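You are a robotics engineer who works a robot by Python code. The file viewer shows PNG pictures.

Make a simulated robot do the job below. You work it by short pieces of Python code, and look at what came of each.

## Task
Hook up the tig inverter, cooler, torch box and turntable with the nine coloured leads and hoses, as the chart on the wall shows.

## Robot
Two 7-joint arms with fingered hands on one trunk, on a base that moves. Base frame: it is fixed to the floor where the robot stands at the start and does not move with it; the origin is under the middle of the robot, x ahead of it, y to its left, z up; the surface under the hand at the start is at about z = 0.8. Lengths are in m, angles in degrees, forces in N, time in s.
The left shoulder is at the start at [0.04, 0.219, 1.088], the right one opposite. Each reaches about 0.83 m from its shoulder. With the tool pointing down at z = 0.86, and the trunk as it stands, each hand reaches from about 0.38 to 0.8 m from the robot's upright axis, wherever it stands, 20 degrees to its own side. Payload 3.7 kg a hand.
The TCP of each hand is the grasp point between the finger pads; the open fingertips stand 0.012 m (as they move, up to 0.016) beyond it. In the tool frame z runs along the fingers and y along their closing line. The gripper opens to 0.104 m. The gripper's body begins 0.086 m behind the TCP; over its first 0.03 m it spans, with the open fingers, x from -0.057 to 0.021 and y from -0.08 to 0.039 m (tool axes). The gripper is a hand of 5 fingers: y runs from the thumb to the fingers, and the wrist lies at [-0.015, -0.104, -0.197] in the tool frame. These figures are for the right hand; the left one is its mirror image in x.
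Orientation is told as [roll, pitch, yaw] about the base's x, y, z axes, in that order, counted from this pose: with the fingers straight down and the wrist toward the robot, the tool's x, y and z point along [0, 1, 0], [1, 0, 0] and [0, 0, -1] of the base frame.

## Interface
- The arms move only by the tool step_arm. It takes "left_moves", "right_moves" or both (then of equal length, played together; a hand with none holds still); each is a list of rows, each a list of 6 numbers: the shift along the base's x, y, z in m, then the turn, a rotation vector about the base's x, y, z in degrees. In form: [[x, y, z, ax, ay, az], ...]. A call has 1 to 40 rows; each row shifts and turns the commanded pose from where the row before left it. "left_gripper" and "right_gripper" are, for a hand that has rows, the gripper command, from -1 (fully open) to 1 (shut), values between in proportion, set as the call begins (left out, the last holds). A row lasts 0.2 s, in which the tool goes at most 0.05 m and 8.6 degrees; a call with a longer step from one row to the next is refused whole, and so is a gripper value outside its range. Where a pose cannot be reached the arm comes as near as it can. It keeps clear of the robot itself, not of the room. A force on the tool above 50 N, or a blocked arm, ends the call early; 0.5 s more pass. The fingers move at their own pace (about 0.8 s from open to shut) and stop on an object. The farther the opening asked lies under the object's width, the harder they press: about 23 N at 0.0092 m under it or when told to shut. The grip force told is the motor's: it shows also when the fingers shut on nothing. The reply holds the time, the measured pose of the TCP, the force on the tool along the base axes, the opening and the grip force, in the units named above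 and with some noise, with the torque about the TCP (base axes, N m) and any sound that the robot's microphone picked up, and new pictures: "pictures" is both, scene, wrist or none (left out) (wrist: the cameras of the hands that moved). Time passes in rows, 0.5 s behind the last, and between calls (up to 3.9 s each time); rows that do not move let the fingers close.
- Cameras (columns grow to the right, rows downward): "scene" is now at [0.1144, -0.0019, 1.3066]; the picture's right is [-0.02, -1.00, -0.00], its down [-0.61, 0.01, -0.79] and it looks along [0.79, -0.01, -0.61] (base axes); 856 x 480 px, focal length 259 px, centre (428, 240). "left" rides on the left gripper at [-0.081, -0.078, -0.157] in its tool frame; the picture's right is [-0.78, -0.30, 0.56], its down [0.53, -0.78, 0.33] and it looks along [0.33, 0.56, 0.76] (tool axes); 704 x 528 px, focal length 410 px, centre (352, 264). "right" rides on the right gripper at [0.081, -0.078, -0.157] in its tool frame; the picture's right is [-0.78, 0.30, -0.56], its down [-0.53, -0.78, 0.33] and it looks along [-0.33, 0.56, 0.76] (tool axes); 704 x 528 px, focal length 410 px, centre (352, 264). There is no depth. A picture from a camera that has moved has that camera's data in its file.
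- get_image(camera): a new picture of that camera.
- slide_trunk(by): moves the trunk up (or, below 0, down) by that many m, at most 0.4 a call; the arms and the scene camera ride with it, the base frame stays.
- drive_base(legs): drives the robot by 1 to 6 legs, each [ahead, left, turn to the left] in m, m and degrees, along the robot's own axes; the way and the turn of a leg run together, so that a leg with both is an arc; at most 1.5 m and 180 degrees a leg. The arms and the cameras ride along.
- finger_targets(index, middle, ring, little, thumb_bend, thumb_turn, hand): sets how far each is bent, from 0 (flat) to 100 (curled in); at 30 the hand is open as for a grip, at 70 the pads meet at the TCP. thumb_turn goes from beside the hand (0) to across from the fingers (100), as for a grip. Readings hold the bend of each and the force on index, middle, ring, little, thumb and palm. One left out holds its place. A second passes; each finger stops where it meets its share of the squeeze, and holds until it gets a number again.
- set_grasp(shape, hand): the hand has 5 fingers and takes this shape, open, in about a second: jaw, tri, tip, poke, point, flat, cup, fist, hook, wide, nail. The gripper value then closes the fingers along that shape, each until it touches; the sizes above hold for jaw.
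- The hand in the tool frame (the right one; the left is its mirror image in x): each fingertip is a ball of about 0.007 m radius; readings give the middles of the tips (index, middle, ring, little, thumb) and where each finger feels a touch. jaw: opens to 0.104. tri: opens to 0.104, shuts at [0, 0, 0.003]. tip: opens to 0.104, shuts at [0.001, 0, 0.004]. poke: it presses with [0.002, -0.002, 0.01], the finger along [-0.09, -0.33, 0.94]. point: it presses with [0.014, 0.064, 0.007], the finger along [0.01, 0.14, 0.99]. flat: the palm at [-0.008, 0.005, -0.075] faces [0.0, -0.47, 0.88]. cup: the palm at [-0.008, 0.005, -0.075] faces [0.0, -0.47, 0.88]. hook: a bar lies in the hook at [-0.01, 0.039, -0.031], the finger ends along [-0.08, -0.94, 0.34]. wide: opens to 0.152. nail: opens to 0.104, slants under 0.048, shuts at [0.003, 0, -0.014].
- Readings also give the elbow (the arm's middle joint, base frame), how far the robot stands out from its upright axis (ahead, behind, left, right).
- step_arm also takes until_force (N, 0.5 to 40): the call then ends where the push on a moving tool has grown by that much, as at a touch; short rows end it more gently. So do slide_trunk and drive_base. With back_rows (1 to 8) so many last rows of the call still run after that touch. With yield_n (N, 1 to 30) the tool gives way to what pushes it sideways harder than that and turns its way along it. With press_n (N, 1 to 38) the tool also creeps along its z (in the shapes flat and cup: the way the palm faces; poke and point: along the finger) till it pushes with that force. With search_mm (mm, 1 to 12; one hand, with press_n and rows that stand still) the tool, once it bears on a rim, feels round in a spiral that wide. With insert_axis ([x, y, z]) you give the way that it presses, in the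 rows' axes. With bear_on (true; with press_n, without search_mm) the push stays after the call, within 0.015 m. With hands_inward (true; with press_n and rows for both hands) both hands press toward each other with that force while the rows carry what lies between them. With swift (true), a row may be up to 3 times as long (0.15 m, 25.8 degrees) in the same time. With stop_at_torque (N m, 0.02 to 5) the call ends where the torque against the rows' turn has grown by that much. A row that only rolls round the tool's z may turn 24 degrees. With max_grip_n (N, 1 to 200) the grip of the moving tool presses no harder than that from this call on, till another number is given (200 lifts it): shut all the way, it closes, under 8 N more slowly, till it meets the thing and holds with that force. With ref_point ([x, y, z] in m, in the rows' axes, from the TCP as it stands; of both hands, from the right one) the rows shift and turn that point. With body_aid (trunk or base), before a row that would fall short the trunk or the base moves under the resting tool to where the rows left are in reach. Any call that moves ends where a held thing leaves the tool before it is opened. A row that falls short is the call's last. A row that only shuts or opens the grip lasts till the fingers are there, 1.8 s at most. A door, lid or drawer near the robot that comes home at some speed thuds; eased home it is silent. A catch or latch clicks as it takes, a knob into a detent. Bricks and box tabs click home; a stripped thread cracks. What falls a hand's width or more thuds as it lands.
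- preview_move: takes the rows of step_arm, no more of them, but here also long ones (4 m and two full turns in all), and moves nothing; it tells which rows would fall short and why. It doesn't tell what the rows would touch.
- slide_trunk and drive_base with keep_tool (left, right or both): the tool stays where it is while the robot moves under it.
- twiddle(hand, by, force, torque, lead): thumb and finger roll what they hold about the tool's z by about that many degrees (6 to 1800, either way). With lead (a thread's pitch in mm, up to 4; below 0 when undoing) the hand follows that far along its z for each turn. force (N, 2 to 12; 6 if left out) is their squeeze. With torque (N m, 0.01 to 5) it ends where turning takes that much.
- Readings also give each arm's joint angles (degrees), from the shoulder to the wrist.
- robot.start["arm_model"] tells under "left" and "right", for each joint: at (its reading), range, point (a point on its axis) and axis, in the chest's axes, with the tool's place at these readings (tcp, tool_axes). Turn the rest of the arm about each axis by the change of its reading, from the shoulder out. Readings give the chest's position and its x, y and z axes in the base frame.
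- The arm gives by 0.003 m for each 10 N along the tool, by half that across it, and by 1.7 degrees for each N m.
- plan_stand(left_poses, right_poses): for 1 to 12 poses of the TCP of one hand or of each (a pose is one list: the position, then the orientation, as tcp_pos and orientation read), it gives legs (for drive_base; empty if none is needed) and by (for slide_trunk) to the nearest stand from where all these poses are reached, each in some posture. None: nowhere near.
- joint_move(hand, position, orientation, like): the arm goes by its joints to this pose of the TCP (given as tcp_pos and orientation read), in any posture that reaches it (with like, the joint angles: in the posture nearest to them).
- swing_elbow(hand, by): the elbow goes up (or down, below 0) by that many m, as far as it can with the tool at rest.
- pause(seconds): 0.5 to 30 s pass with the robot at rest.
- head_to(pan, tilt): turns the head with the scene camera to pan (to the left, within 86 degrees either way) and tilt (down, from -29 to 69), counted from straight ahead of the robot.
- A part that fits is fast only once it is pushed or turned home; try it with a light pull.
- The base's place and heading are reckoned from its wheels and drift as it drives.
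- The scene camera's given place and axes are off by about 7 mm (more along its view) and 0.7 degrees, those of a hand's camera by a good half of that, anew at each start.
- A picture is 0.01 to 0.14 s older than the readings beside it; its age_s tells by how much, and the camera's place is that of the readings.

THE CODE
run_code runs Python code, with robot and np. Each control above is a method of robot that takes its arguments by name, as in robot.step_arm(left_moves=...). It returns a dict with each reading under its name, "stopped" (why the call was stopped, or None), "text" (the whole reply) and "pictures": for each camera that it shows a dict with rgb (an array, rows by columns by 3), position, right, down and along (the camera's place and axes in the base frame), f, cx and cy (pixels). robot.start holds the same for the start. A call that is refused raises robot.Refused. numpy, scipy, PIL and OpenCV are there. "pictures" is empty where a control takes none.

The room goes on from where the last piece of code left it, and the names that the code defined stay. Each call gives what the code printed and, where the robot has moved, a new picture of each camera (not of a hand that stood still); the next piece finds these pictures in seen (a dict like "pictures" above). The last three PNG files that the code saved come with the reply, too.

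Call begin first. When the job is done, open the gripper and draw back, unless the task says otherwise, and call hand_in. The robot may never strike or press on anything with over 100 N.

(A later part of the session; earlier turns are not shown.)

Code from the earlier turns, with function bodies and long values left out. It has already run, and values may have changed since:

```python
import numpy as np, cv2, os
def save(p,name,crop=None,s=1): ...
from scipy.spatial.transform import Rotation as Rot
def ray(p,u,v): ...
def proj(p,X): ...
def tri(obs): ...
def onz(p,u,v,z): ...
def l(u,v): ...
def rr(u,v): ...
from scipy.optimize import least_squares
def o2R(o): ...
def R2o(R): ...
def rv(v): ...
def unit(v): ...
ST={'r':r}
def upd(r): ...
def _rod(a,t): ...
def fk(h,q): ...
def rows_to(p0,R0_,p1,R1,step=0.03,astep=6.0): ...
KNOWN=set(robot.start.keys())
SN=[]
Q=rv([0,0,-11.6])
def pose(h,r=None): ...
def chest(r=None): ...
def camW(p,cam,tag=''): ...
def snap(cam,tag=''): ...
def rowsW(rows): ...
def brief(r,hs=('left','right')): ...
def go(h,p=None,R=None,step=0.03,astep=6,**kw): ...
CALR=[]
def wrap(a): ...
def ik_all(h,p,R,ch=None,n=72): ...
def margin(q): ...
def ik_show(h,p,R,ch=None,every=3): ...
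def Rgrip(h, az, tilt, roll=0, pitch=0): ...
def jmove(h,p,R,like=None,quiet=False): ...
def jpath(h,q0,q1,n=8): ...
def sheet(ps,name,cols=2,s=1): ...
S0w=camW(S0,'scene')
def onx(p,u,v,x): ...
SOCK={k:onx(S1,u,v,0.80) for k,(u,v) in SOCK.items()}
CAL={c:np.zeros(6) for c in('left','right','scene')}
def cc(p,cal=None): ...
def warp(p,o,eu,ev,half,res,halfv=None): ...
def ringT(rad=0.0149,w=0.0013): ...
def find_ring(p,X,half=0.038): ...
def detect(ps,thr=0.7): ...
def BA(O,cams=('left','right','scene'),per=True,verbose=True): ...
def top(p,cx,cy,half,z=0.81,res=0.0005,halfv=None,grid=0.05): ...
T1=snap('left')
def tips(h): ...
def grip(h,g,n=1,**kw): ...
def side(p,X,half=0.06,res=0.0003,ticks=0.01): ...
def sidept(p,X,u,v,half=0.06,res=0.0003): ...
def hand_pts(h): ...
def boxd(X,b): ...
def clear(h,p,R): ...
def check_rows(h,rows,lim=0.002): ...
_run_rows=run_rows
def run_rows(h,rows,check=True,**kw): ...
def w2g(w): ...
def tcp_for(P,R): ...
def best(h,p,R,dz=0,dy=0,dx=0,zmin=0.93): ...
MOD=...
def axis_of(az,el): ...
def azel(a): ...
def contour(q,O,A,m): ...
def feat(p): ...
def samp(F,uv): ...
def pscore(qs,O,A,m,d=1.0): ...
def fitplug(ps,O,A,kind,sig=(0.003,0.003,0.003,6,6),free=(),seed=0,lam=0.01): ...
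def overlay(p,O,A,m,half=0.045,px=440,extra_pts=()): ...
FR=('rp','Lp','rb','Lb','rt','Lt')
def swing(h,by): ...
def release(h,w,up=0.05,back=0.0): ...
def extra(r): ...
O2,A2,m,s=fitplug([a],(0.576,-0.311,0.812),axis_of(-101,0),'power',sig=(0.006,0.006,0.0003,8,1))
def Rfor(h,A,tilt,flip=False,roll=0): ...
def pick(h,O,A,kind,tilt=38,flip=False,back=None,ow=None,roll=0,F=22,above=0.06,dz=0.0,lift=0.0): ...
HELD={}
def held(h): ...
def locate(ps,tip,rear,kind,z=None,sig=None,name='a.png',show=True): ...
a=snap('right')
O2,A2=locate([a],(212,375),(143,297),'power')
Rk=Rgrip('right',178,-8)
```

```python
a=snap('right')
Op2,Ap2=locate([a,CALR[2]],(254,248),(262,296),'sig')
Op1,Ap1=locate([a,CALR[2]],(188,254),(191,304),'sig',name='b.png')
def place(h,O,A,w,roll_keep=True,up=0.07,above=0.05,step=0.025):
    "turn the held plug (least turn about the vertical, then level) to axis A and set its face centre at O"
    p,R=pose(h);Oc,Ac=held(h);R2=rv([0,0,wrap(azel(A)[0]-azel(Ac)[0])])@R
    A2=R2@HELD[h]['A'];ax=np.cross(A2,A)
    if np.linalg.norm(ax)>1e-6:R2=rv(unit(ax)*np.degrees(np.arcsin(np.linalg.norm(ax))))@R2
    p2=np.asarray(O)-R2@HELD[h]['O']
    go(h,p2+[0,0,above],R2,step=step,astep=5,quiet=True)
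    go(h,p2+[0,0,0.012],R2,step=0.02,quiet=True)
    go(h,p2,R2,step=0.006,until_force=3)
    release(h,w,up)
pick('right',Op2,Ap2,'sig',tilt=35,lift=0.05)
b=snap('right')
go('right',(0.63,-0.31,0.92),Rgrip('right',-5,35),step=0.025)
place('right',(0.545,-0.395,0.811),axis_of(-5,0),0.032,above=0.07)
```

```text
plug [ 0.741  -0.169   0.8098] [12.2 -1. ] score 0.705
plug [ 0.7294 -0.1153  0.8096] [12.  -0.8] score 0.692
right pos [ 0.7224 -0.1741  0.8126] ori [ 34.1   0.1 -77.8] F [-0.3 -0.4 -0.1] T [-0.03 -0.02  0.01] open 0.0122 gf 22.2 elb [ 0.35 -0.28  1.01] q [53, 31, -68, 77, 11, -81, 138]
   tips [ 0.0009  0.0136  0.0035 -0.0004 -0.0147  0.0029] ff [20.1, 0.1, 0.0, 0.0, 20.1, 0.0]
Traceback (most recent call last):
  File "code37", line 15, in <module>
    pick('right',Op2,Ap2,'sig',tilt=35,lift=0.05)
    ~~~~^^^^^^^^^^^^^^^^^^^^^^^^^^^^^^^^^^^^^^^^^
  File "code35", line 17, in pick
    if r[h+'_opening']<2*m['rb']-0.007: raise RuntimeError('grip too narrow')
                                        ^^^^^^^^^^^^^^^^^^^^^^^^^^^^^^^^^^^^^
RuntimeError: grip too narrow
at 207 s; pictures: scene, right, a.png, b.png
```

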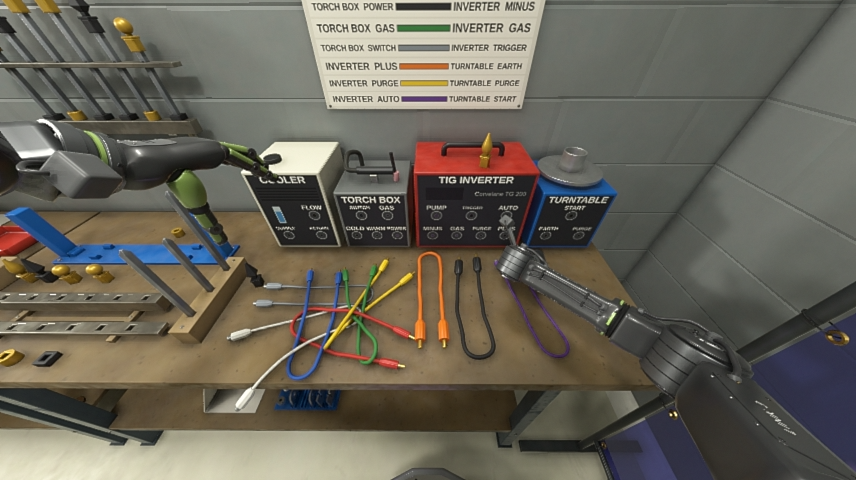

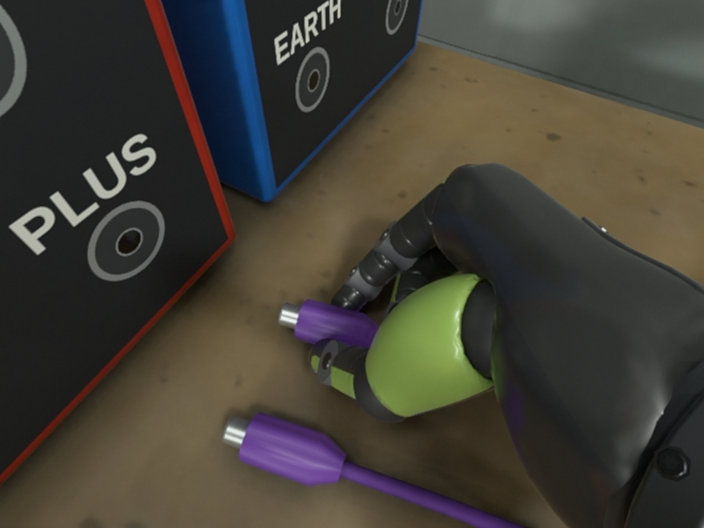

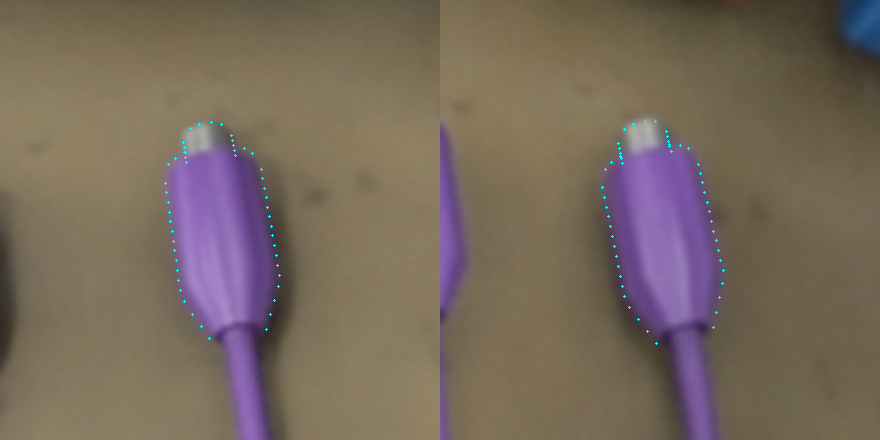

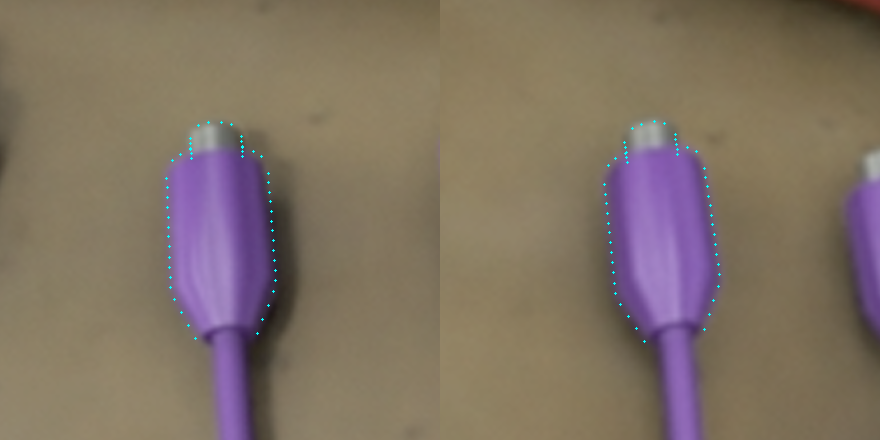

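```python
b=snap('right')
O3,A3,m,s=fitplug([b,a,CALR[2]],Op1,Ap1,'sig',sig=(0.002,0.002,0.001,2,2),free=FR,lam=0.003);print(O3,{k:round(v*1000,1) for k,v in m.items()},s)
save(overlay(b,O3,A3,m,half=0.035,px=600),'a.png')
def pick(h,O,A,kind,tilt=38,flip=False,back=None,ow=None,roll=0,F=22,above=0.06,dz=0.0,lift=0.0):
    m=MOD[kind];back=back if back is not None else {'power':0.024,'hose':0.02,'sig':0.018}[kind]
    G=np.asarray(O)-back*np.asarray(A)+[0,0,dz];R=Rfor(h,A,tilt,flip,roll);ow=ow or 2*m['rb']+0.012
    go(h,tcp_for(G+[0,0,above],R),R,g=w2g(ow),quiet=True)
    go(h,tcp_for(G+[0,0,0.018],R),R,step=0.02,quiet=True)
    r=go(h,tcp_for(G,R),R,step=0.006,until_force=5,quiet=True)
    if r['stopped']:print('touch on the way down',pose(h)[0]-tcp_for(G,R))
    err=tcp_for(G,R)-pose(h)[0]
    if not r['stopped'] and np.linalg.norm(err)>0.0013: run_rows(h,[list(err)+[0,0,0]],check=False,quiet=True)
    r=grip(h,1.0,max_grip_n=F);print('   tips',np.array(r[h+'_fingertips'])[[0,4]].ravel(),'ff',r[h+'_finger forces'])
    p,Rm=pose(h);HELD[h]=dict(O=Rm.T@(np.asarray(O)-p),A=Rm.T@np.asarray(A),kind=kind)
    if r[h+'_opening']<2*m['rb']-0.010: raise RuntimeError('grip too narrow')
    if lift: go(h,p+[0,0,lift],Rm,step=0.015)
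    return r
go('right',pose('right')[0]+[0,0,0.05],step=0.015)
go('right',(0.63,-0.31,0.92),Rgrip('right',0,35),step=0.025)
place('right',(0.545,-0.395,0.811),axis_of(-5,0),0.032,above=0.07)
```

```text
[ 0.7288 -0.1153  0.8098] {'rp': 5.4, 'Lp': 8.8, 'rb': 9.5, 'Lb': 27.7, 'rt': 4.7, 'Lt': 39.0} 0.688
right pos [ 0.7219 -0.175   0.8639] ori [ 34.1   0.1 -77.8] F [-0.3 -0.5 -0.9] T [ 0.   -0.01  0.01] open 0.0122 gf 22.1 elb [ 0.35 -0.29  1.02] q [56, 33, -65, 83, 13, -87, 134]
right pos [ 0.6306 -0.3106  0.9175] ori [ 34.9  -0.1 -90. ] F [ 0.7 -0.9 -0.7] T [0.02 0.01 0.  ] open 0.0123 gf 22.1 elb [ 0.27 -0.38  1.06] q [52, 57, -58, 105, 21, -96, 139]
right pos [ 0.5247 -0.3946  0.8127] ori [ 35.4   0.2 -95. ] F [-0.6 -0.2  0.3] T [ 0.03 -0.    0.03] open 0.0123 gf 21.9 elb [ 0.18 -0.43  1.08] q [31, 74, -62, 110, 15, -79, 159]
at 217 s; pictures: scene, right, a.png
```

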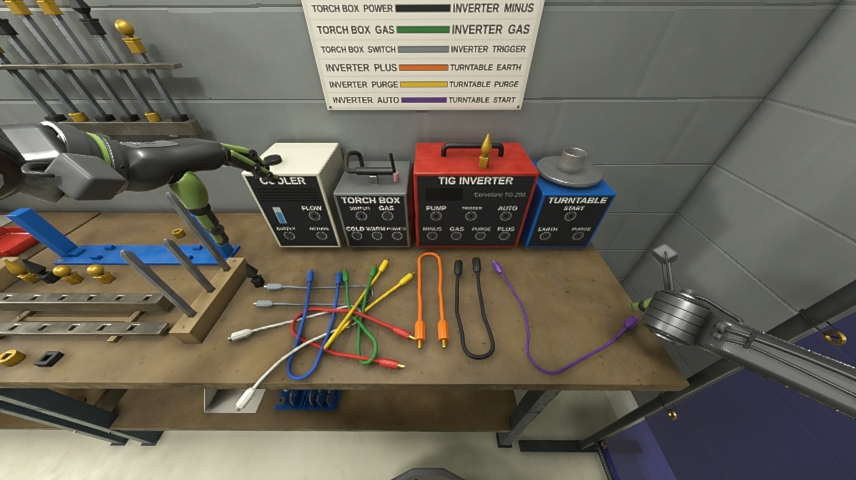

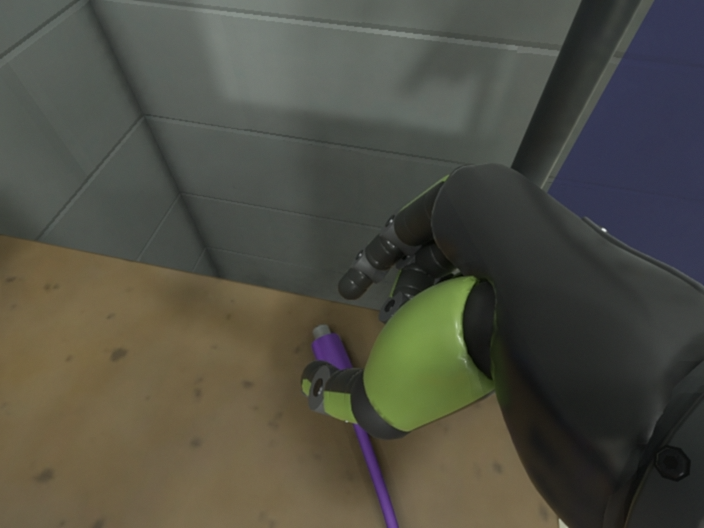

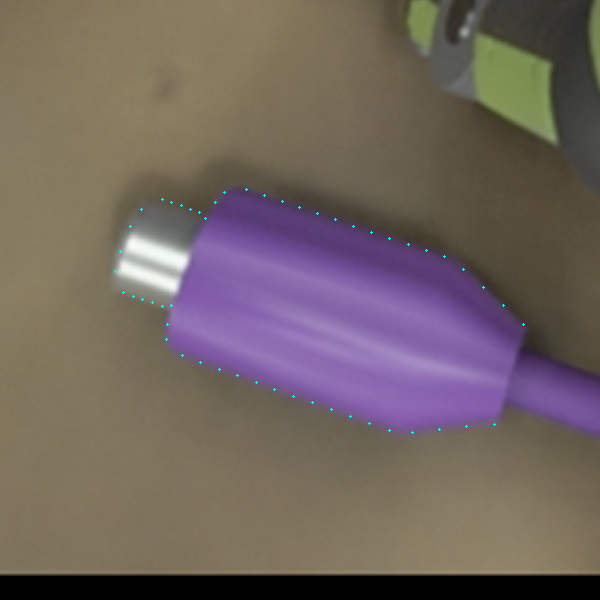

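```python
MOD['sig'].update(rp=0.0052,rb=0.0095,Lt=0.039,rt=0.0047)
go('right',(0.60,-0.28,0.95),Rgrip('right',50,25),quiet=True)
go('right',(0.66,-0.17,0.93),Rgrip('right',110,5),quiet=True)
robot.pause(seconds=0.5);a=snap('right')
Op1,Ap1,m,s=fitplug([a],Op1,Ap1,'sig',sig=(0.008,0.008,0.0003,12,1),lam=0.004);print(Op1,azel(Ap1),s);save(overlay(a,Op1,Ap1,m),'a.png')
for t in(-10,-20,-30):print(best('right',Op1-0.018*Ap1,Rfor('right',Ap1,t,True),0.08))
```

```text
[ 0.7294 -0.111   0.8096] (np.float64(12.493205504257828), np.float64(-0.7877922231147251)) 0.674
(-99, None, None)
(28, array([  72.2312,   24.1838,  -85.1339,   30.1369,  126.7438,  -67.1875, -117.3691]), array([ 0.4026, -0.2389,  1.0802]))
(45, array([  64.5007,   32.7809,  -72.2857,   47.5273,  116.7414,  -57.6281, -116.9276]), array([ 0.3715, -0.283 ,  1.0557]))
at 223 s; pictures: scene, right, a.png
```

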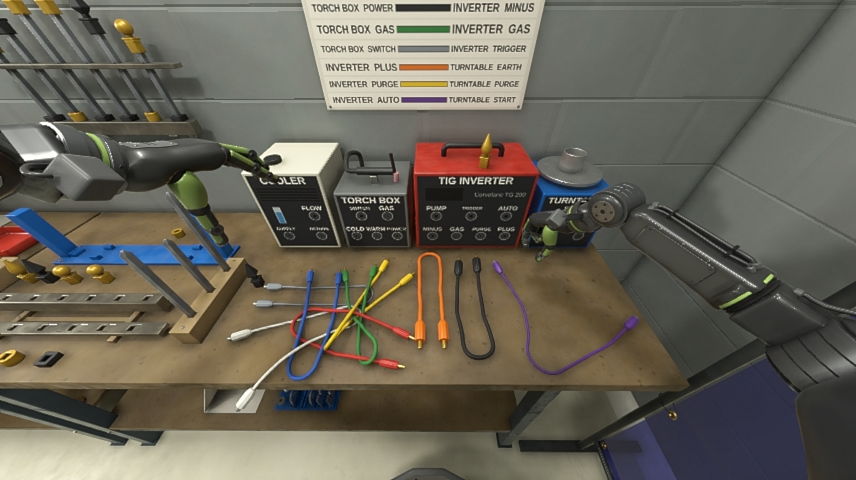

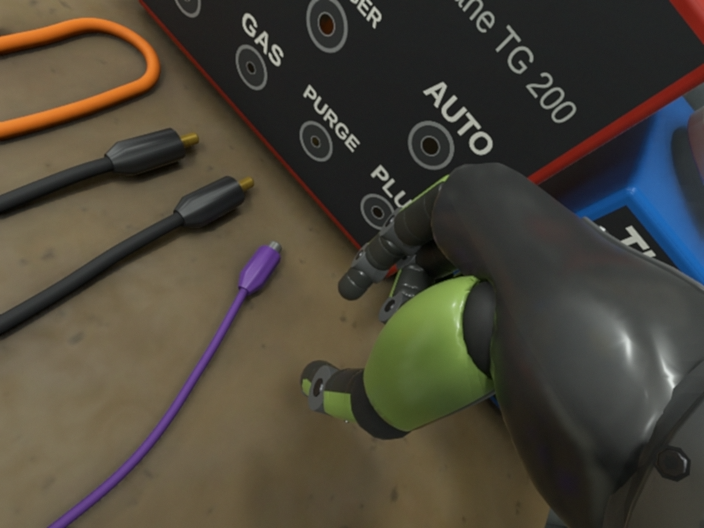

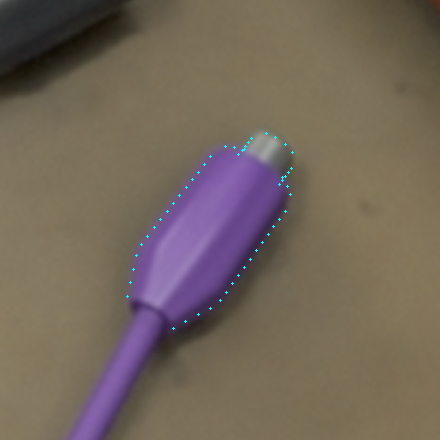

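```python
pick('right',Op1,Ap1,'sig',tilt=-25,flip=True,lift=0.04)
go('right',(0.67,-0.23,0.88),Rgrip('right',155,-25),step=0.025,astep=5,quiet=True)
place('right',(0.575,-0.35,0.8105),axis_of(-62,0),0.032,above=0.05)
go('right',(0.58,-0.20,1.0),Rgrip('right',100,0),quiet=True)
```

```text
right pos [ 0.7117 -0.1151  0.8122] ori [-24.5  -0.1 102.6] F [ 0.4 -0.   0.1] T [0.01 0.01 0.  ] open 0.0143 gf 21.7 elb [ 0.38 -0.26  1.04] q [61, 28, -56, 44, 101, -68, -112]
   tips [-0.0001  0.0143  0.0028  0.0003 -0.0124  0.0025] ff [20.8, 0.0, 0.0, 0.1, 20.8, 0.0]
right pos [ 0.711  -0.1163  0.8537] ori [-24.6  -0.1 102.6] F [ 0.2 -0.3  0.8] T [0.02 0.04 0.03] open 0.0142 gf 22.0 elb [ 0.37 -0.28  1.05] q [63, 31, -55, 50, 100, -70, -106]
right pos [ 0.5654 -0.3341  0.8126] ori [-25.1   0.   27.7] F [-0.5  0.1  0.2] T [-0.02  0.03  0.02] open 0.0141 gf 21.9 elb [ 0.19 -0.43  1.09] q [35, 75, -58, 103, 38, -38, 12]
at 244 s; pictures: scene, right
```

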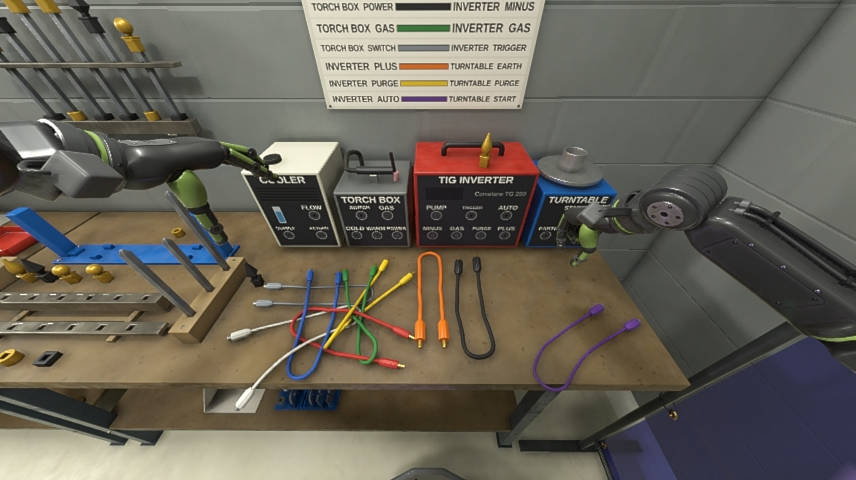

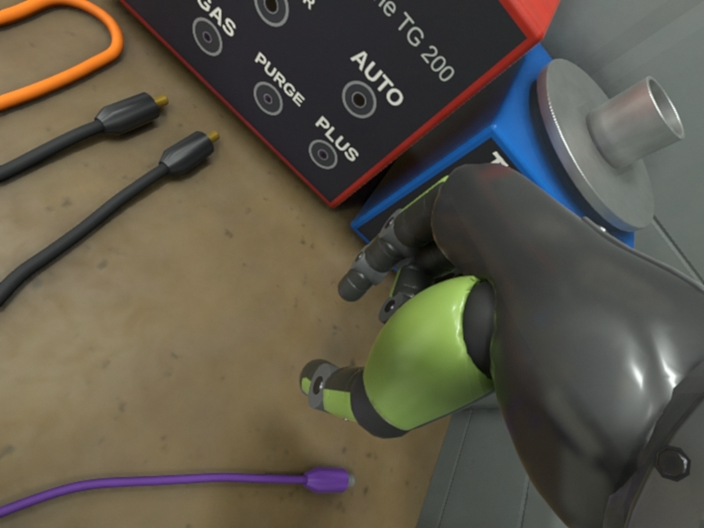

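```python
CAMT={'right':(np.array([0.081,-0.078,-0.157]),np.array([[-0.78,0.30,-0.56],[-0.53,-0.78,0.33],[-0.33,0.56,0.76]]).T),
      'left':(np.array([-0.081,-0.078,-0.157]),np.array([[-0.78,-0.30,0.56],[0.53,-0.78,0.33],[0.33,0.56,0.76]]).T)}
def other(h): return 'left' if h=='right' else 'right'
def spheres(h,p,R,E=None):
    S=[(p+R@q,r_) for n,q,r_ in hand_pts(h)]+[(p+R@np.array([0,y,-0.008]),0.010) for y in(-0.02,0.02)]+[(p+R@np.array([0,-0.032,-0.028]),0.011)]
    if E is not None:
        Wp=S[1][0];S+=[(Wp+(E-Wp)*t,0.055) for t in(0.25,0.5,0.75,1)]
    return np.array([s[0] for s in S]),np.array([s[1] for s in S])
def segd(P,a,b):
    t=np.clip((P-a)@(b-a)/((b-a)@(b-a)),0,1);return np.linalg.norm(P-a-t[:,None]*(b-a),axis=1)
def near_ik(h,p,R,q0=None):
    q,E=ik_all(h,p,R,n=36)
    if len(q)==0:return -99,None,None
    q0=np.array(ST['r'][h+'_joint angles']) if q0 is None else q0
    m=margin(q);ok=(q[:,1]<88)&(E[:,2]>0.97)&(np.sign(q[:,5])==np.sign(q0[5]))
    if not ok.any():return -98,None,None
    m=np.where(ok,m,-98);i=m.argmax();return m[i],q[i],E[i]
def observer(h,T,pw,Rw,n=2500,seed=0,zmin=0.93,verbose=True):
    "pose for hand h whose camera sees T while the other hand is at pw,Rw"
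    w=other(h);_,qw,Ew=near_ik(w,pw,Rw);C,Rr=spheres(w,pw,Rw,Ew);cw=pw+Rw@CAMT[w][0];vw=unit(T-cw)
    rng=np.random.default_rng(seed);s=1 if h=='left' else -1;cand=[]
    for i in range(n):
        o=np.array([s*rng.uniform(-50,30),rng.uniform(-70,0),-s*rng.uniform(10,100)]);R=o2R(o)
        uv=np.array([s*rng.uniform(60,270),rng.uniform(-190,120)]);d=rng.uniform(0.24,0.6)
        v=R@CAMT[h][1]@unit([uv[0],uv[1],409.6]);c=T-d*v;p=c-R@CAMT[h][0]
        if p[2]<zmin or p[0]>0.73:continue
        ang=np.degrees(np.arccos(v@vw))
        if ang<40 or abs(v[0])>0.75:continue
        vis=(segd(C,c,T-0.012*v)-Rr).min()
        if vis<0.004:continue
        cand.append((min(ang,70)/70-d*2.0+min(vis,0.015)*20-abs(v[0])*0.3,p,R,o,d,ang))
    cand.sort(key=lambda x:-x[0])
    for sc,p,R,o,d,ang in cand:
        if clear(h,p,R)[0][0]<0.04:continue
        m,q,E=near_ik(h,p,R)
        if m<14:continue
        C2,R2=spheres(h,p,R,E);gap=(np.linalg.norm(C[:,None]-C2[None],axis=2)-Rr[:,None]-R2[None]).min()
        if gap<0.06:continue
        if verbose:print('observer',p,o.round(),'dist %.2f angle %d gap %.2f margin %d'%(d,ang,gap,m))
        return p,R
    raise RuntimeError('no observer pose')
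for k in('EARTH','PLUS'):
    Rw=Rgrip('right',0,38,roll=20);observer('left',SOCK[k]-[0.025,0,0],SOCK[k]-[0.06,0,0],Rw)
go('left',(0.50,0.42,1.15),(0,-20,-10))
go('right',(0.52,0.02,0.95),Rgrip('right',150,25))
robot.pause(seconds=0.5);a=snap('right')
Oo1,Ao1,m,s=fitplug([a,T1],(0.4863,0.1081,0.812),axis_of(181,0),'power',sig=(0.002,0.002,0.001,3,2));print(Oo1,azel(Ao1),s)
save(overlay(a,Oo1,Ao1,m),'a.png')
```

```text
observer [ 0.7041 -0.0128  0.947 ] [ 30. -48. -82.] dist 0.43 angle 64 gap 0.15 margin 35
observer [0.7047 0.1116 0.9466] [ 30. -48. -82.] dist 0.43 angle 64 gap 0.15 margin 26
left pos [0.4997 0.4196 1.1503] ori [  0.2 -20.2 -10.1] F [-0.6  0.3 -1.1] T [0.01 0.01 0.02] open 0.1037 gf 0.0 elb [0.13 0.63 1.18] q [89, 91, -58, 129, 81, -64, 32]
right pos [0.5229 0.0205 0.9506] ori [25.2  0.2 59.8] F [ 0.1  0.3 -0.1] T [-0.02 -0.    0.02] open 0.0299 gf 0.1 elb [ 0.35 -0.31  1.04] q [58, 37, -52, 96, 94, -76, -4]
[0.4849 0.1084 0.8127] (np.float64(-178.7256462271004), np.float64(0.5481451751332151)) 0.699
at 248 s; pictures: scene, right, left, a.png
```

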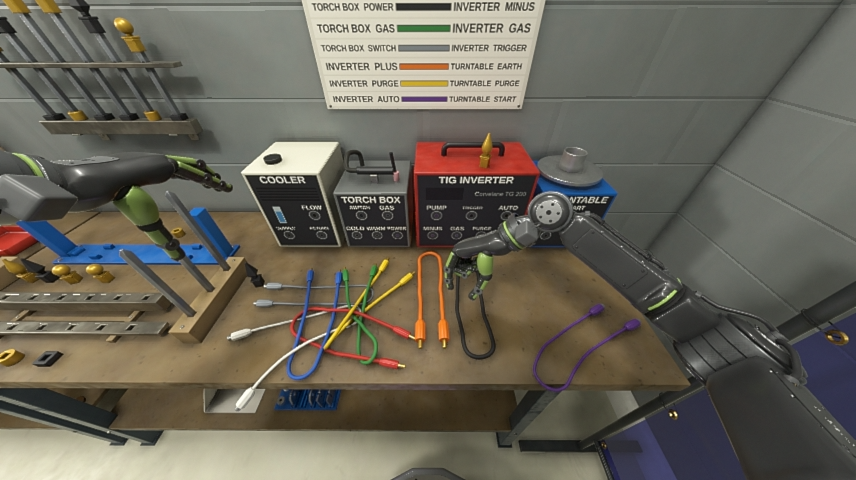

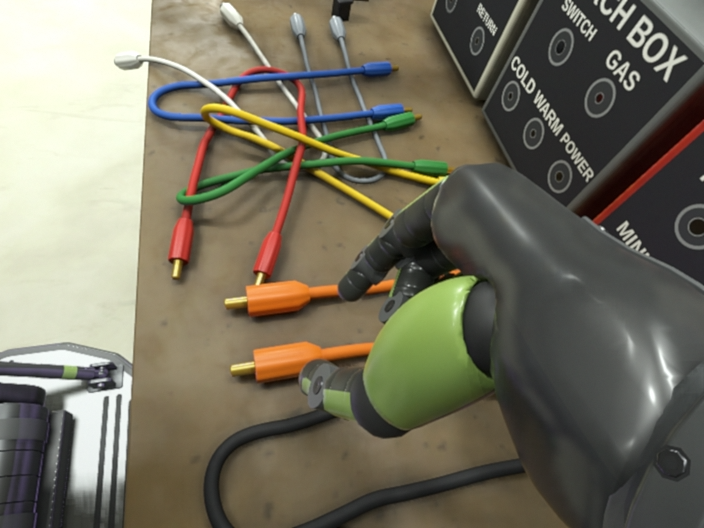

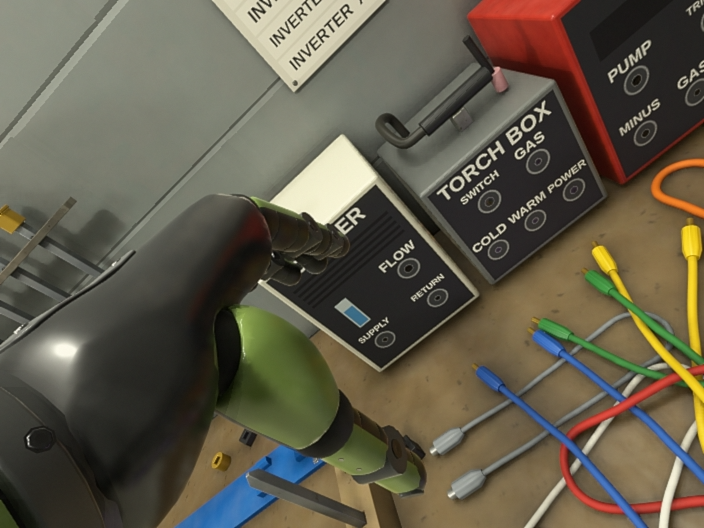

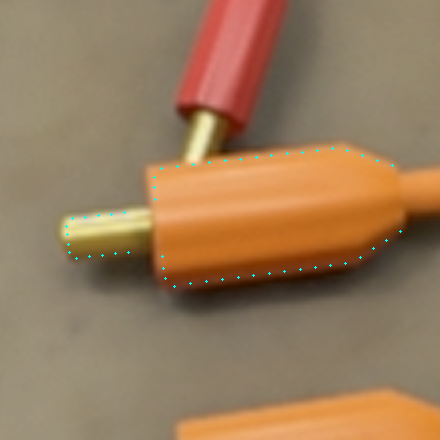

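```python
snap('left');snap('scene')
ALL=[p for p in SN if p['id']>=CALR[1]['id'] and p is not S0w]
O=detect(ALL,0.75);cnt={}
for o in O:cnt[o[0]['id']]=cnt.get(o[0]['id'],0)+1
# residuals before refit
for i in cnt:
    d=[find_ring(cc(SN[i]),SOCK[o[1]])[2]-SOCK[o[1]] for o in O if o[0]['id']==i];print(i,SN[i]['cam'],cnt[i],(np.mean(d,0)*1000).round(1)[1:],end=' | ')
s_=BA([o for o in O if cnt[o[0]['id']]>=2])
for k in('SUPPLY','POWER','PLUS','TPURGE'):print(k,SOCK[k])
```

```text
2 right 8 [ 0.5 -0.1] | 3 right 7 [-0.4 -0.6] | 4 right 5 [ 0.8 -0.5] | 5 right 5 [0.  0.5] | 6 right 8 [-0.5  1.3] | 7 right 10 [-0.2 -0.1] | 8 scene 12 [ 0.  -0.1] | 10 left 10 [-0.6  0.9] | 11 left 8 [-0.6  0.4] | 12 left 5 [ 0.6 -1.1] | 13 left 5 [ 0.5 -1.1] | 14 left 10 [-0.4 -0.2] | 15 left 11 [0.2 0.5] | 16 left 5 [ 0.2 -0.2] | 17 left 5 [0.7 0.1] | 18 left 12 [-0.5  0.1] | 19 right 6 [ 0.9 -0. ] | 20 scene 9 [0.1 0. ] | 21 right 5 [-1.2  0.4] | 22 right 5 [-1.1  0.4] | 24 left 13 [ 1.4 -1. ] | 25 right 2 [-2.8  4.7] | 27 right 2 [-0.1  0.3] | 28 right 8 [-0.8 -0.8] | 29 scene 11 [-0.1  0.3] | 30 right 1 [-0.7 -1.3] | 31 scene 12 [-0.1  0.3] | 32 scene 11 [-0.1  0.3] | 33 right 3 [-0.   0.5] | 34 right 2 [ 0.1 -0.8] | 35 right 7 [ 0.2 -1.8] | 36 right 2 [-0.3 -1.2] | 37 right 4 [0.5 1. ] | 38 right 6 [1.5 0.3] | 39 left 10 [0.3 1.4] | 40 scene 10 [-0.1  0.3] | rms px 0.03603957611053179 n 254
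left [-1.6076 -0.4647 -5.5605] [ 0.0573 -0.0906  0.251 ]
right [3.0133 5.6265 4.4307] [-0.3701 -0.0032 -0.4312]
scene [ 1.9724 -4.162   7.5353] [ 0.181  -0.1002  0.0772]
per-picture mm [0.2 0.5 0.6 0.4 0.5 0.5 0.  0.5 0.2 0.7 0.8 0.8 0.3 0.2 0.1 0.8 0.5 0.1 0.1 0.7 0.9 0.4 0.3 0.6 0.  0.1 0.  0.4 0.3 1.  0.7 0.5 0.4 0.3 0. ] deg [0.04 0.09 0.06 0.04 0.04 0.05 0.01 0.06 0.03 0.05 0.05 0.01 0.05 0.01 0.03 0.03 0.05 0.   0.03 0.05 0.06 0.04 0.02 0.02 0.01 0.01 0.01 0.03 0.03 0.03 0.04
 0.03 0.06 0.07 0.  ]
SUPPLY [0.7976 0.5169 0.8591]
POWER [0.797  0.1848 0.8592]
PLUS [ 0.7961 -0.1431  0.8595]
TPURGE [ 0.7956 -0.3678  0.8596]
at 248 s; pictures: none, as the robot has not moved
```

```python
def cc(p,cal=None):
    x=(CAL[p['cam']]+SN[p['id']].get('D',0)) if cal is None else cal
    M=np.c_[p['right'],p['down'],p['along']];q=dict(p)
    q['position']=p['position']+M@x[:3];M2=M@Rot.from_rotvec(x[3:6]).as_matrix()
    q['right'],q['down'],q['along']=M2.T
    return q
USED=set()
def reg(p,thr=0.72):
    "correct this picture's pose from the socket rings in it"
    SN[p['id']].pop('D',None);q=cc(p);obs=[]
    for k,X in SOCK.items():
        f=find_ring(q,X,half=0.027)
        if f and f[1]>thr:obs.append((X,f[0],k))
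    if not obs:return []
    X=np.array([o[0] for o in obs]);uv=np.array([o[1] for o in obs]);sg=np.r_[[0.0007]*3,[0.0012]*3]
    if p['cam']=='scene':sg=sg*2
    s=least_squares(lambda d:np.r_[((proj(cc(p,CAL[p['cam']]+d*sg),X)-uv)/0.2).ravel(),d],np.zeros(6),loss='soft_l1')
    SN[p['id']]['D']=s.x*sg;return [o[2] for o in obs]
_snap=snap
def snap(cam,tag=''):
    p=_snap(cam,tag);p['rings']=reg(p);return p
reg(a);reg(T1)
Oo1,Ao1,m,s=fitplug([a,T1],Oo1,Ao1,'power',sig=(0.002,0.002,0.001,3,2));print(Oo1,azel(Ao1),s)
pick('right',Oo1,axis_of(azel(Ao1)[0],0),'power',tilt=38,back=0.030,ow=0.032,lift=0.03)
```

```text
[0.4849 0.1079 0.8127] (np.float64(-178.76956221093553), np.float64(0.7225854567814407)) 0.718
right pos [0.518  0.1078 0.8151] ori [37.8  0.  90.8] F [-1.3 -0.4 -0.7] T [0.   0.03 0.02] open 0.0191 gf 21.9 elb [ 0.4  -0.13  1.01] q [59, 4, -60, 40, 100, -92, -49]
   tips [-0.0008  0.0145  0.0038  0.0004 -0.017   0.0031] ff [17.3, 0.0, 0.1, 0.1, 17.9, 0.0]
right pos [0.518  0.1082 0.8438] ori [38.5  0.1 90.8] F [ 0.7  0.1 -0.8] T [-0.01  0.04 -0.01] open 0.0171 gf 21.9 elb [ 0.4  -0.14  1.02] q [61, 6, -60, 45, 102, -93, -45]
at 254 s; pictures: scene, right
```

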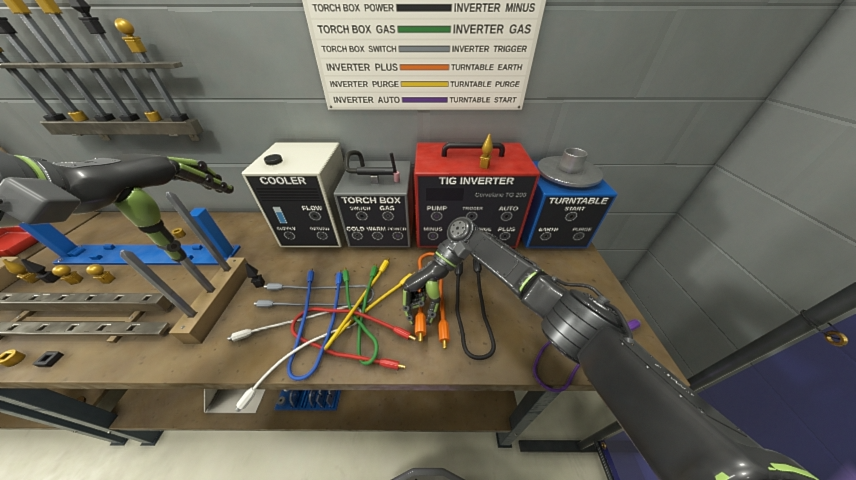

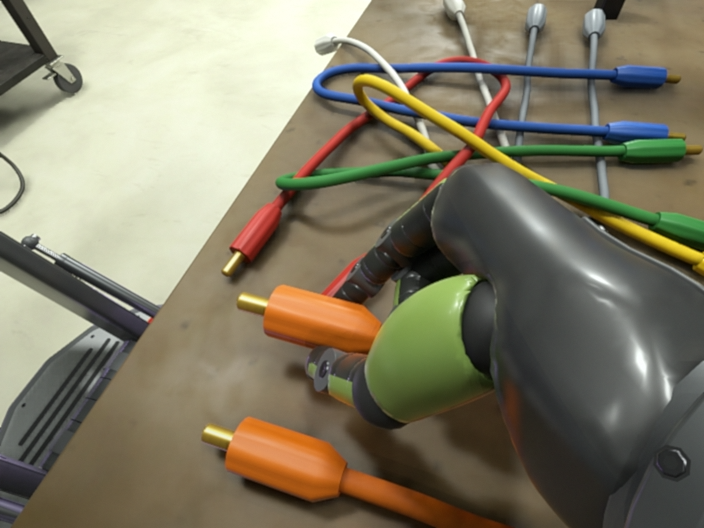

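```python
def strip(ims,name,s=1.5): sheet(ims,name,2,s)
fr=[]
for p,az,ro in [((0.58,0.10,0.98),140,0),((0.65,0.03,1.02),90,0),((0.68,-0.12,0.98),40,10),((0.715,-0.2675,0.885),0,20)]:
    go('right',p,Rgrip('right',az,38,roll=ro),step=0.025,astep=5);fr.append(snap('scene')['rgb'][170:420,330:730])
strip(fr,'a.png')
```

```text
right pos [0.5815 0.099  0.9805] ori [37.7  0.  50.1] F [ 0.3  0.5 -0.8] T [ 0.04 -0.    0.  ] open 0.0172 gf 21.9 elb [ 0.39 -0.24  1.05] q [64, 24, -53, 78, 97, -72, 4]
right pos [0.6483 0.0321 1.0191] ori [38.1  0.   0. ] F [ 0.1 -0.5 -1.5] T [ 0.04  0.01 -0.01] open 0.016 gf 22.1 elb [ 0.36 -0.31  1.07] q [64, 37, -54, 100, 60, -62, 66]
right pos [ 0.6784 -0.1213  0.9807] ori [ 37.8   9.7 -49.8] F [ 0.7 -0.4 -1.1] T [-0.01 -0.02  0.  ] open 0.0169 gf 22.0 elb [ 0.32 -0.34  1.05] q [57, 45, -50, 104, 37, -81, 110]
right pos [ 0.7149 -0.2674  0.8835] ori [ 38.   19.8 -90. ] F [ 0.3 -0.1 -1.3] T [ 0.02  0.   -0.03] open 0.0164 gf 22.1 elb [ 0.31 -0.33  1.02] q [50, 43, -46, 83, 27, -81, 136]
at 266 s; pictures: scene, right, a.png
```

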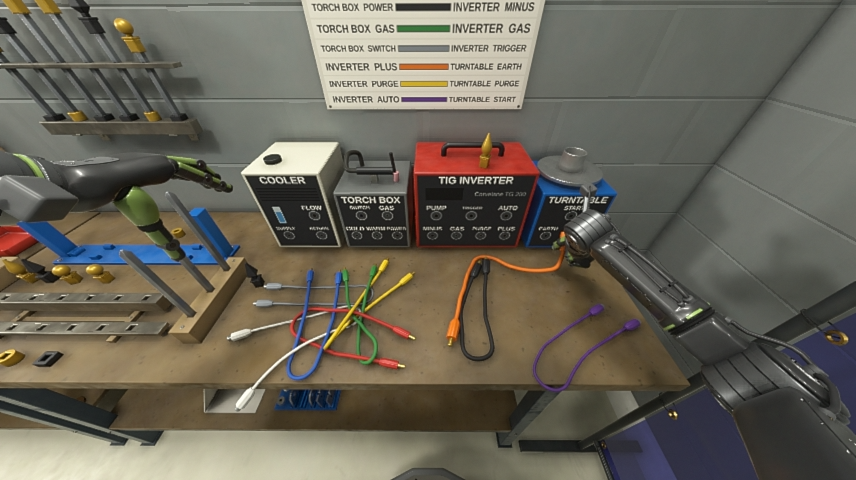

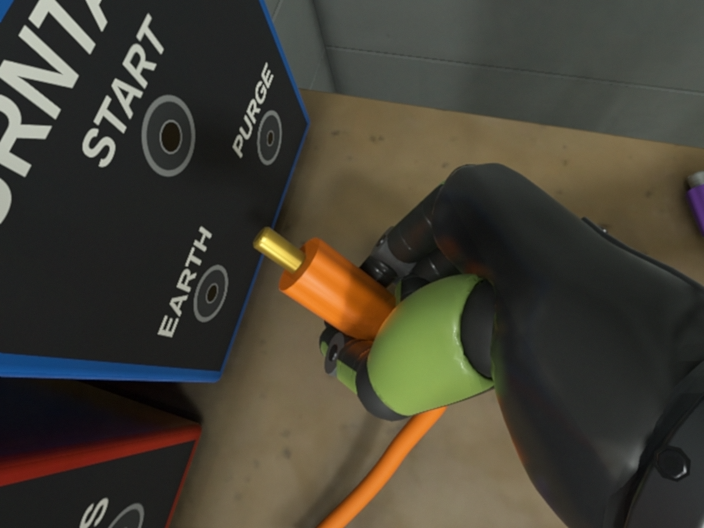

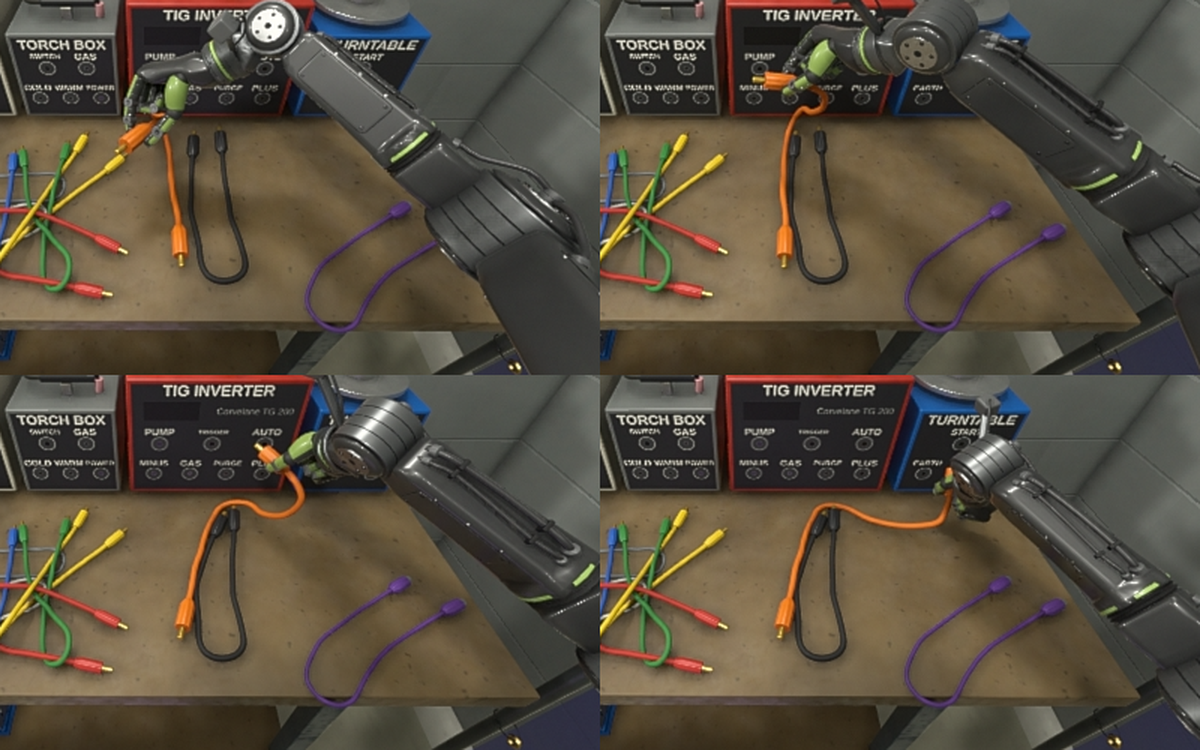

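```python
upd(robot.set_grasp(shape='tip',hand='left'));grip('left',w2g(0.028),quiet=True)
def gap_rows(h,rows):
    w=other(h);pw,Rw=pose(w);C,Rr=spheres(w,pw,Rw,Q.T@np.array(ST['r'][w+'_elbow']));p,R=pose(h);g=9
    for x in rows:
        p=p+np.array(x[:3]);R=rv(x[3:])@R;C2,R2=spheres(h,p,R);g=min(g,(np.linalg.norm(C[:,None]-C2[None],axis=2)-Rr[:,None]-R2[None]).min())
    return g
def run_rows(h,rows,check=True,**kw):
    if check and 'ref_point' not in kw:
        check_rows(h,rows)
        if gap_rows(h,rows)<0.015: raise RuntimeError('too near the other hand %.3f'%gap_rows(h,rows))
    return _run_rows(h,rows,check=check,**kw)
pw,Rw=pose('right');po,Ro=observer('left',held('right')[0],pw,Rw)
go('left',(0.60,0.2,1.05),(10,-35,-50),quiet=True)
go('left',po,Ro)
robot.pause(seconds=0.5);a=snap('right');b=snap('left');print(a['rings'],b['rings'])
O_,A_=held('right');print('expected',O_,azel(A_))
O2,A2,m,s=fitplug([a,b],O_,A_,'power',sig=(0.003,0.003,0.003,15,15),lam=0.004);print(O2,azel(A2),s)
sheet([overlay(p,O2,A2,m) for p in(a,b)],'a.png');tips('right')
```

```text
observer [ 0.7045 -0.0825  0.9557] [ 20. -65. -85.] dist 0.37 angle 69 gap 0.12 margin 20
left pos [ 0.7042 -0.0826  0.9539] ori [ 19.2 -65.  -83.8] F [0.4 0.7 0.5] T [-0.01  0.01  0.  ] open 0.0285 gf 0.0 elb [0.41 0.3  1.04] q [66, 1, -91, 40, 34, 41, 32]
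['EARTH', 'START', 'TPURGE'] ['TRIG', 'PLUS', 'EARTH', 'START', 'TPURGE']
expected [ 0.7491 -0.2683  0.8827] (np.float64(0.36859702070981637), np.float64(0.5226196719189986))
[ 0.7446 -0.2806  0.8917] (np.float64(-37.50132521363218), np.float64(9.80096781193235)) 0.322
right tip open 0.0081 bend [72.0, 100.0, 100.0, 100.0, 67.0, 100.0] ff [7.3, 1.5, 0.1, 0.1, 6.1, 0.0]
[[ 0.0039  0.0043  0.0023]
 [-0.0084 -0.0018 -0.0587]
 [-0.025  -0.0042 -0.0652]
 [-0.037  -0.0068 -0.0715]
 [-0.0012 -0.0069  0.0005]]
at 276 s; pictures: scene, right, left, a.png
```

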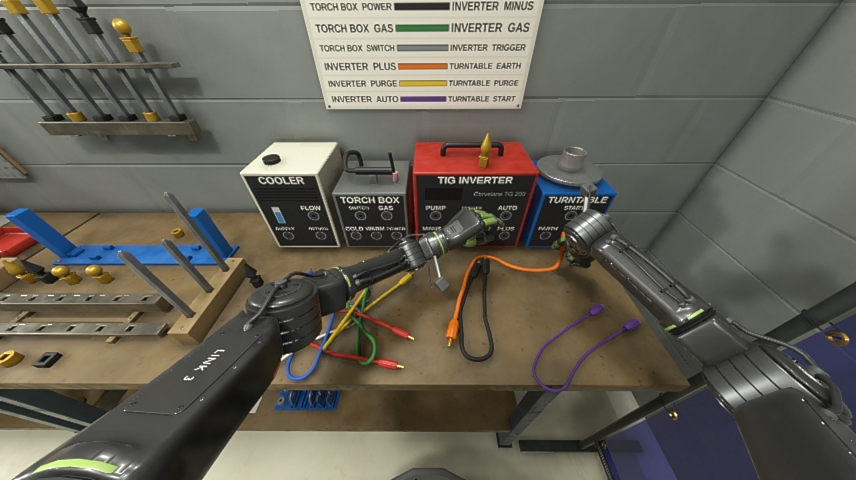

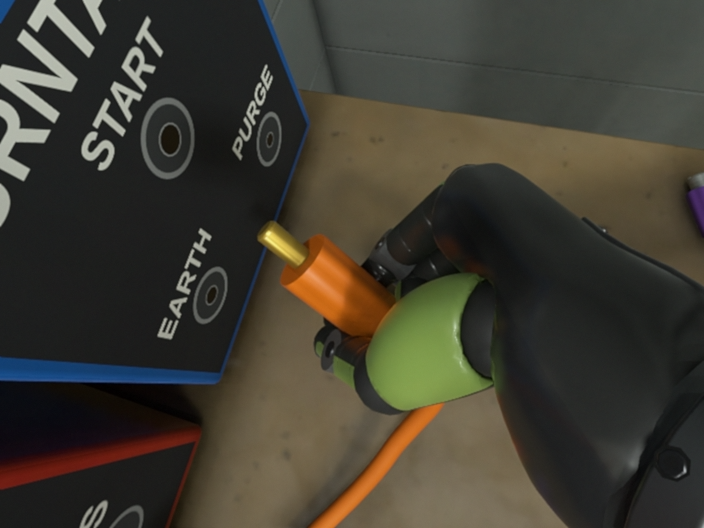

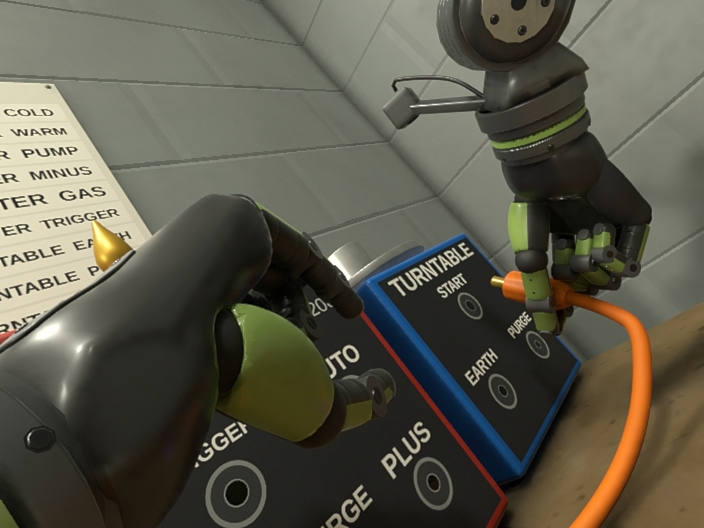

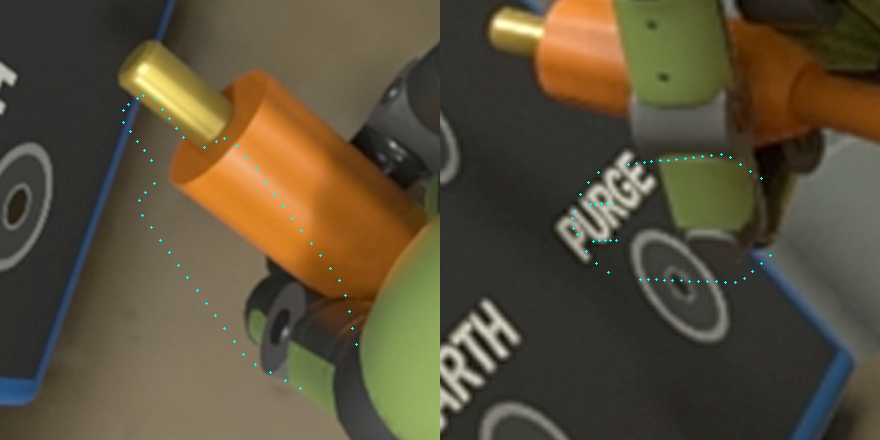

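```python
T,e=tri([(cc(a),266,230),(cc(b),492,281)]);Fc,e2=tri([(cc(a),302,261),(cc(b),507,283)]);print(T,e,Fc,e2,np.linalg.norm(T-Fc))
O2,A2,m,s=fitplug([a,b],Fc,unit(T-Fc),'power',sig=(0.002,0.002,0.002,10,10),lam=0.004);print(O2,azel(A2),s)
sheet([overlay(p,O2,A2,m,half=0.06,px=600) for p in(a,b)],'a.png')
p,R=pose('right');print('in tool',R.T@(O2-p),R.T@A2);print(ST['r']['right_touch'])
```

```text
[ 0.7411 -0.2875  0.9397] [array([-2.4,  0.4]), array([ 0.9, -0.4])] [ 0.7283 -0.2817  0.9305] [array([-2.8,  0.5]), array([ 1.1, -0.6])] 0.016773033089633793
[ 0.7283 -0.2833  0.9278] (np.float64(-19.191738493430343), np.float64(44.16299810016464)) 0.603
in tool [ 0.0378 -0.0007 -0.028 ] [ 0.9871 -0.0143 -0.1595]
[[0.0053, 0.0123, -0.0192], [-0.005, 0.005, -0.0319], None, None, [0.0016, -0.0105, -0.0182]]
at 276 s; pictures: a.png
```

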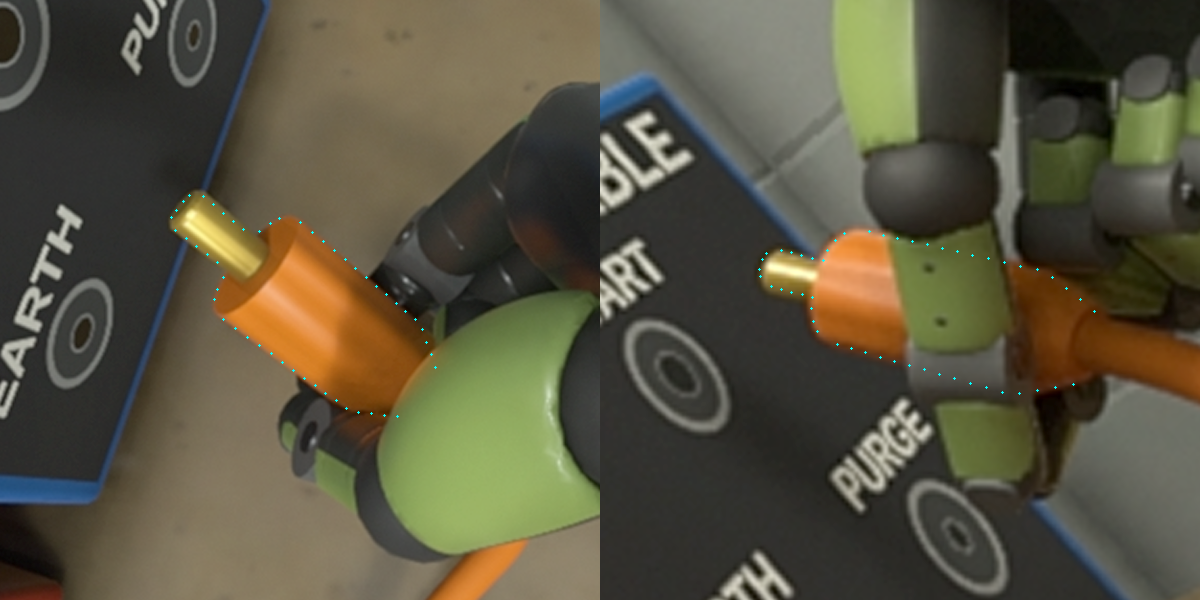

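```python
HELD['right'].update(O=R.T@(O2-p),A=R.T@A2)
go('left',(0.66,0.05,1.0),(20,-55,-75),quiet=True)
Rk=Rgrip('right',0,8,roll=5)
go('right',(0.665,-0.2675,0.86),Rk,step=0.02,astep=5)
go('right',(0.675,-0.2675,0.8125),Rk,step=0.01,until_force=4)
grip('right',w2g(0.022),quiet=True);grip('right',w2g(0.04),quiet=True)
go('right',pose('right')[0]+[0,0,0.06],step=0.015,quiet=True)
go('right',(0.67,-0.29,0.91),Rgrip('right',15,33,roll=10))
robot.pause(seconds=0.5);a=snap('right');b=snap('left')
```

```text
right pos [ 0.664  -0.2687  0.8617] ori [  8.    4.9 -90.4] F [-0.5  0.4 -0.4] T [ 0.06  0.   -0.03] open 0.0077 gf 22.2 elb [ 0.35 -0.3   1.04] q [60, 36, -57, 73, 30, -104, 116]
right pos [ 0.677  -0.2656  0.811 ] ori [  7.9   5.1 -90.1] F [-0.1 -0.5  0.7] T [ 0.06  0.06 -0.03] open 0.0074 gf 21.7 elb [ 0.36 -0.29  1.03] q [57, 32, -58, 64, 28, -96, 116]
right pos [ 0.6696 -0.2891  0.9106] ori [ 33.    9.7 -75. ] F [-0.   0.6  0.1] T [-0.03 -0.02  0.01] open 0.0416 gf 0.2 elb [ 0.27 -0.38  1.05] q [48, 55, -46, 96, 32, -80, 120]
at 290 s; pictures: scene, right, left
```

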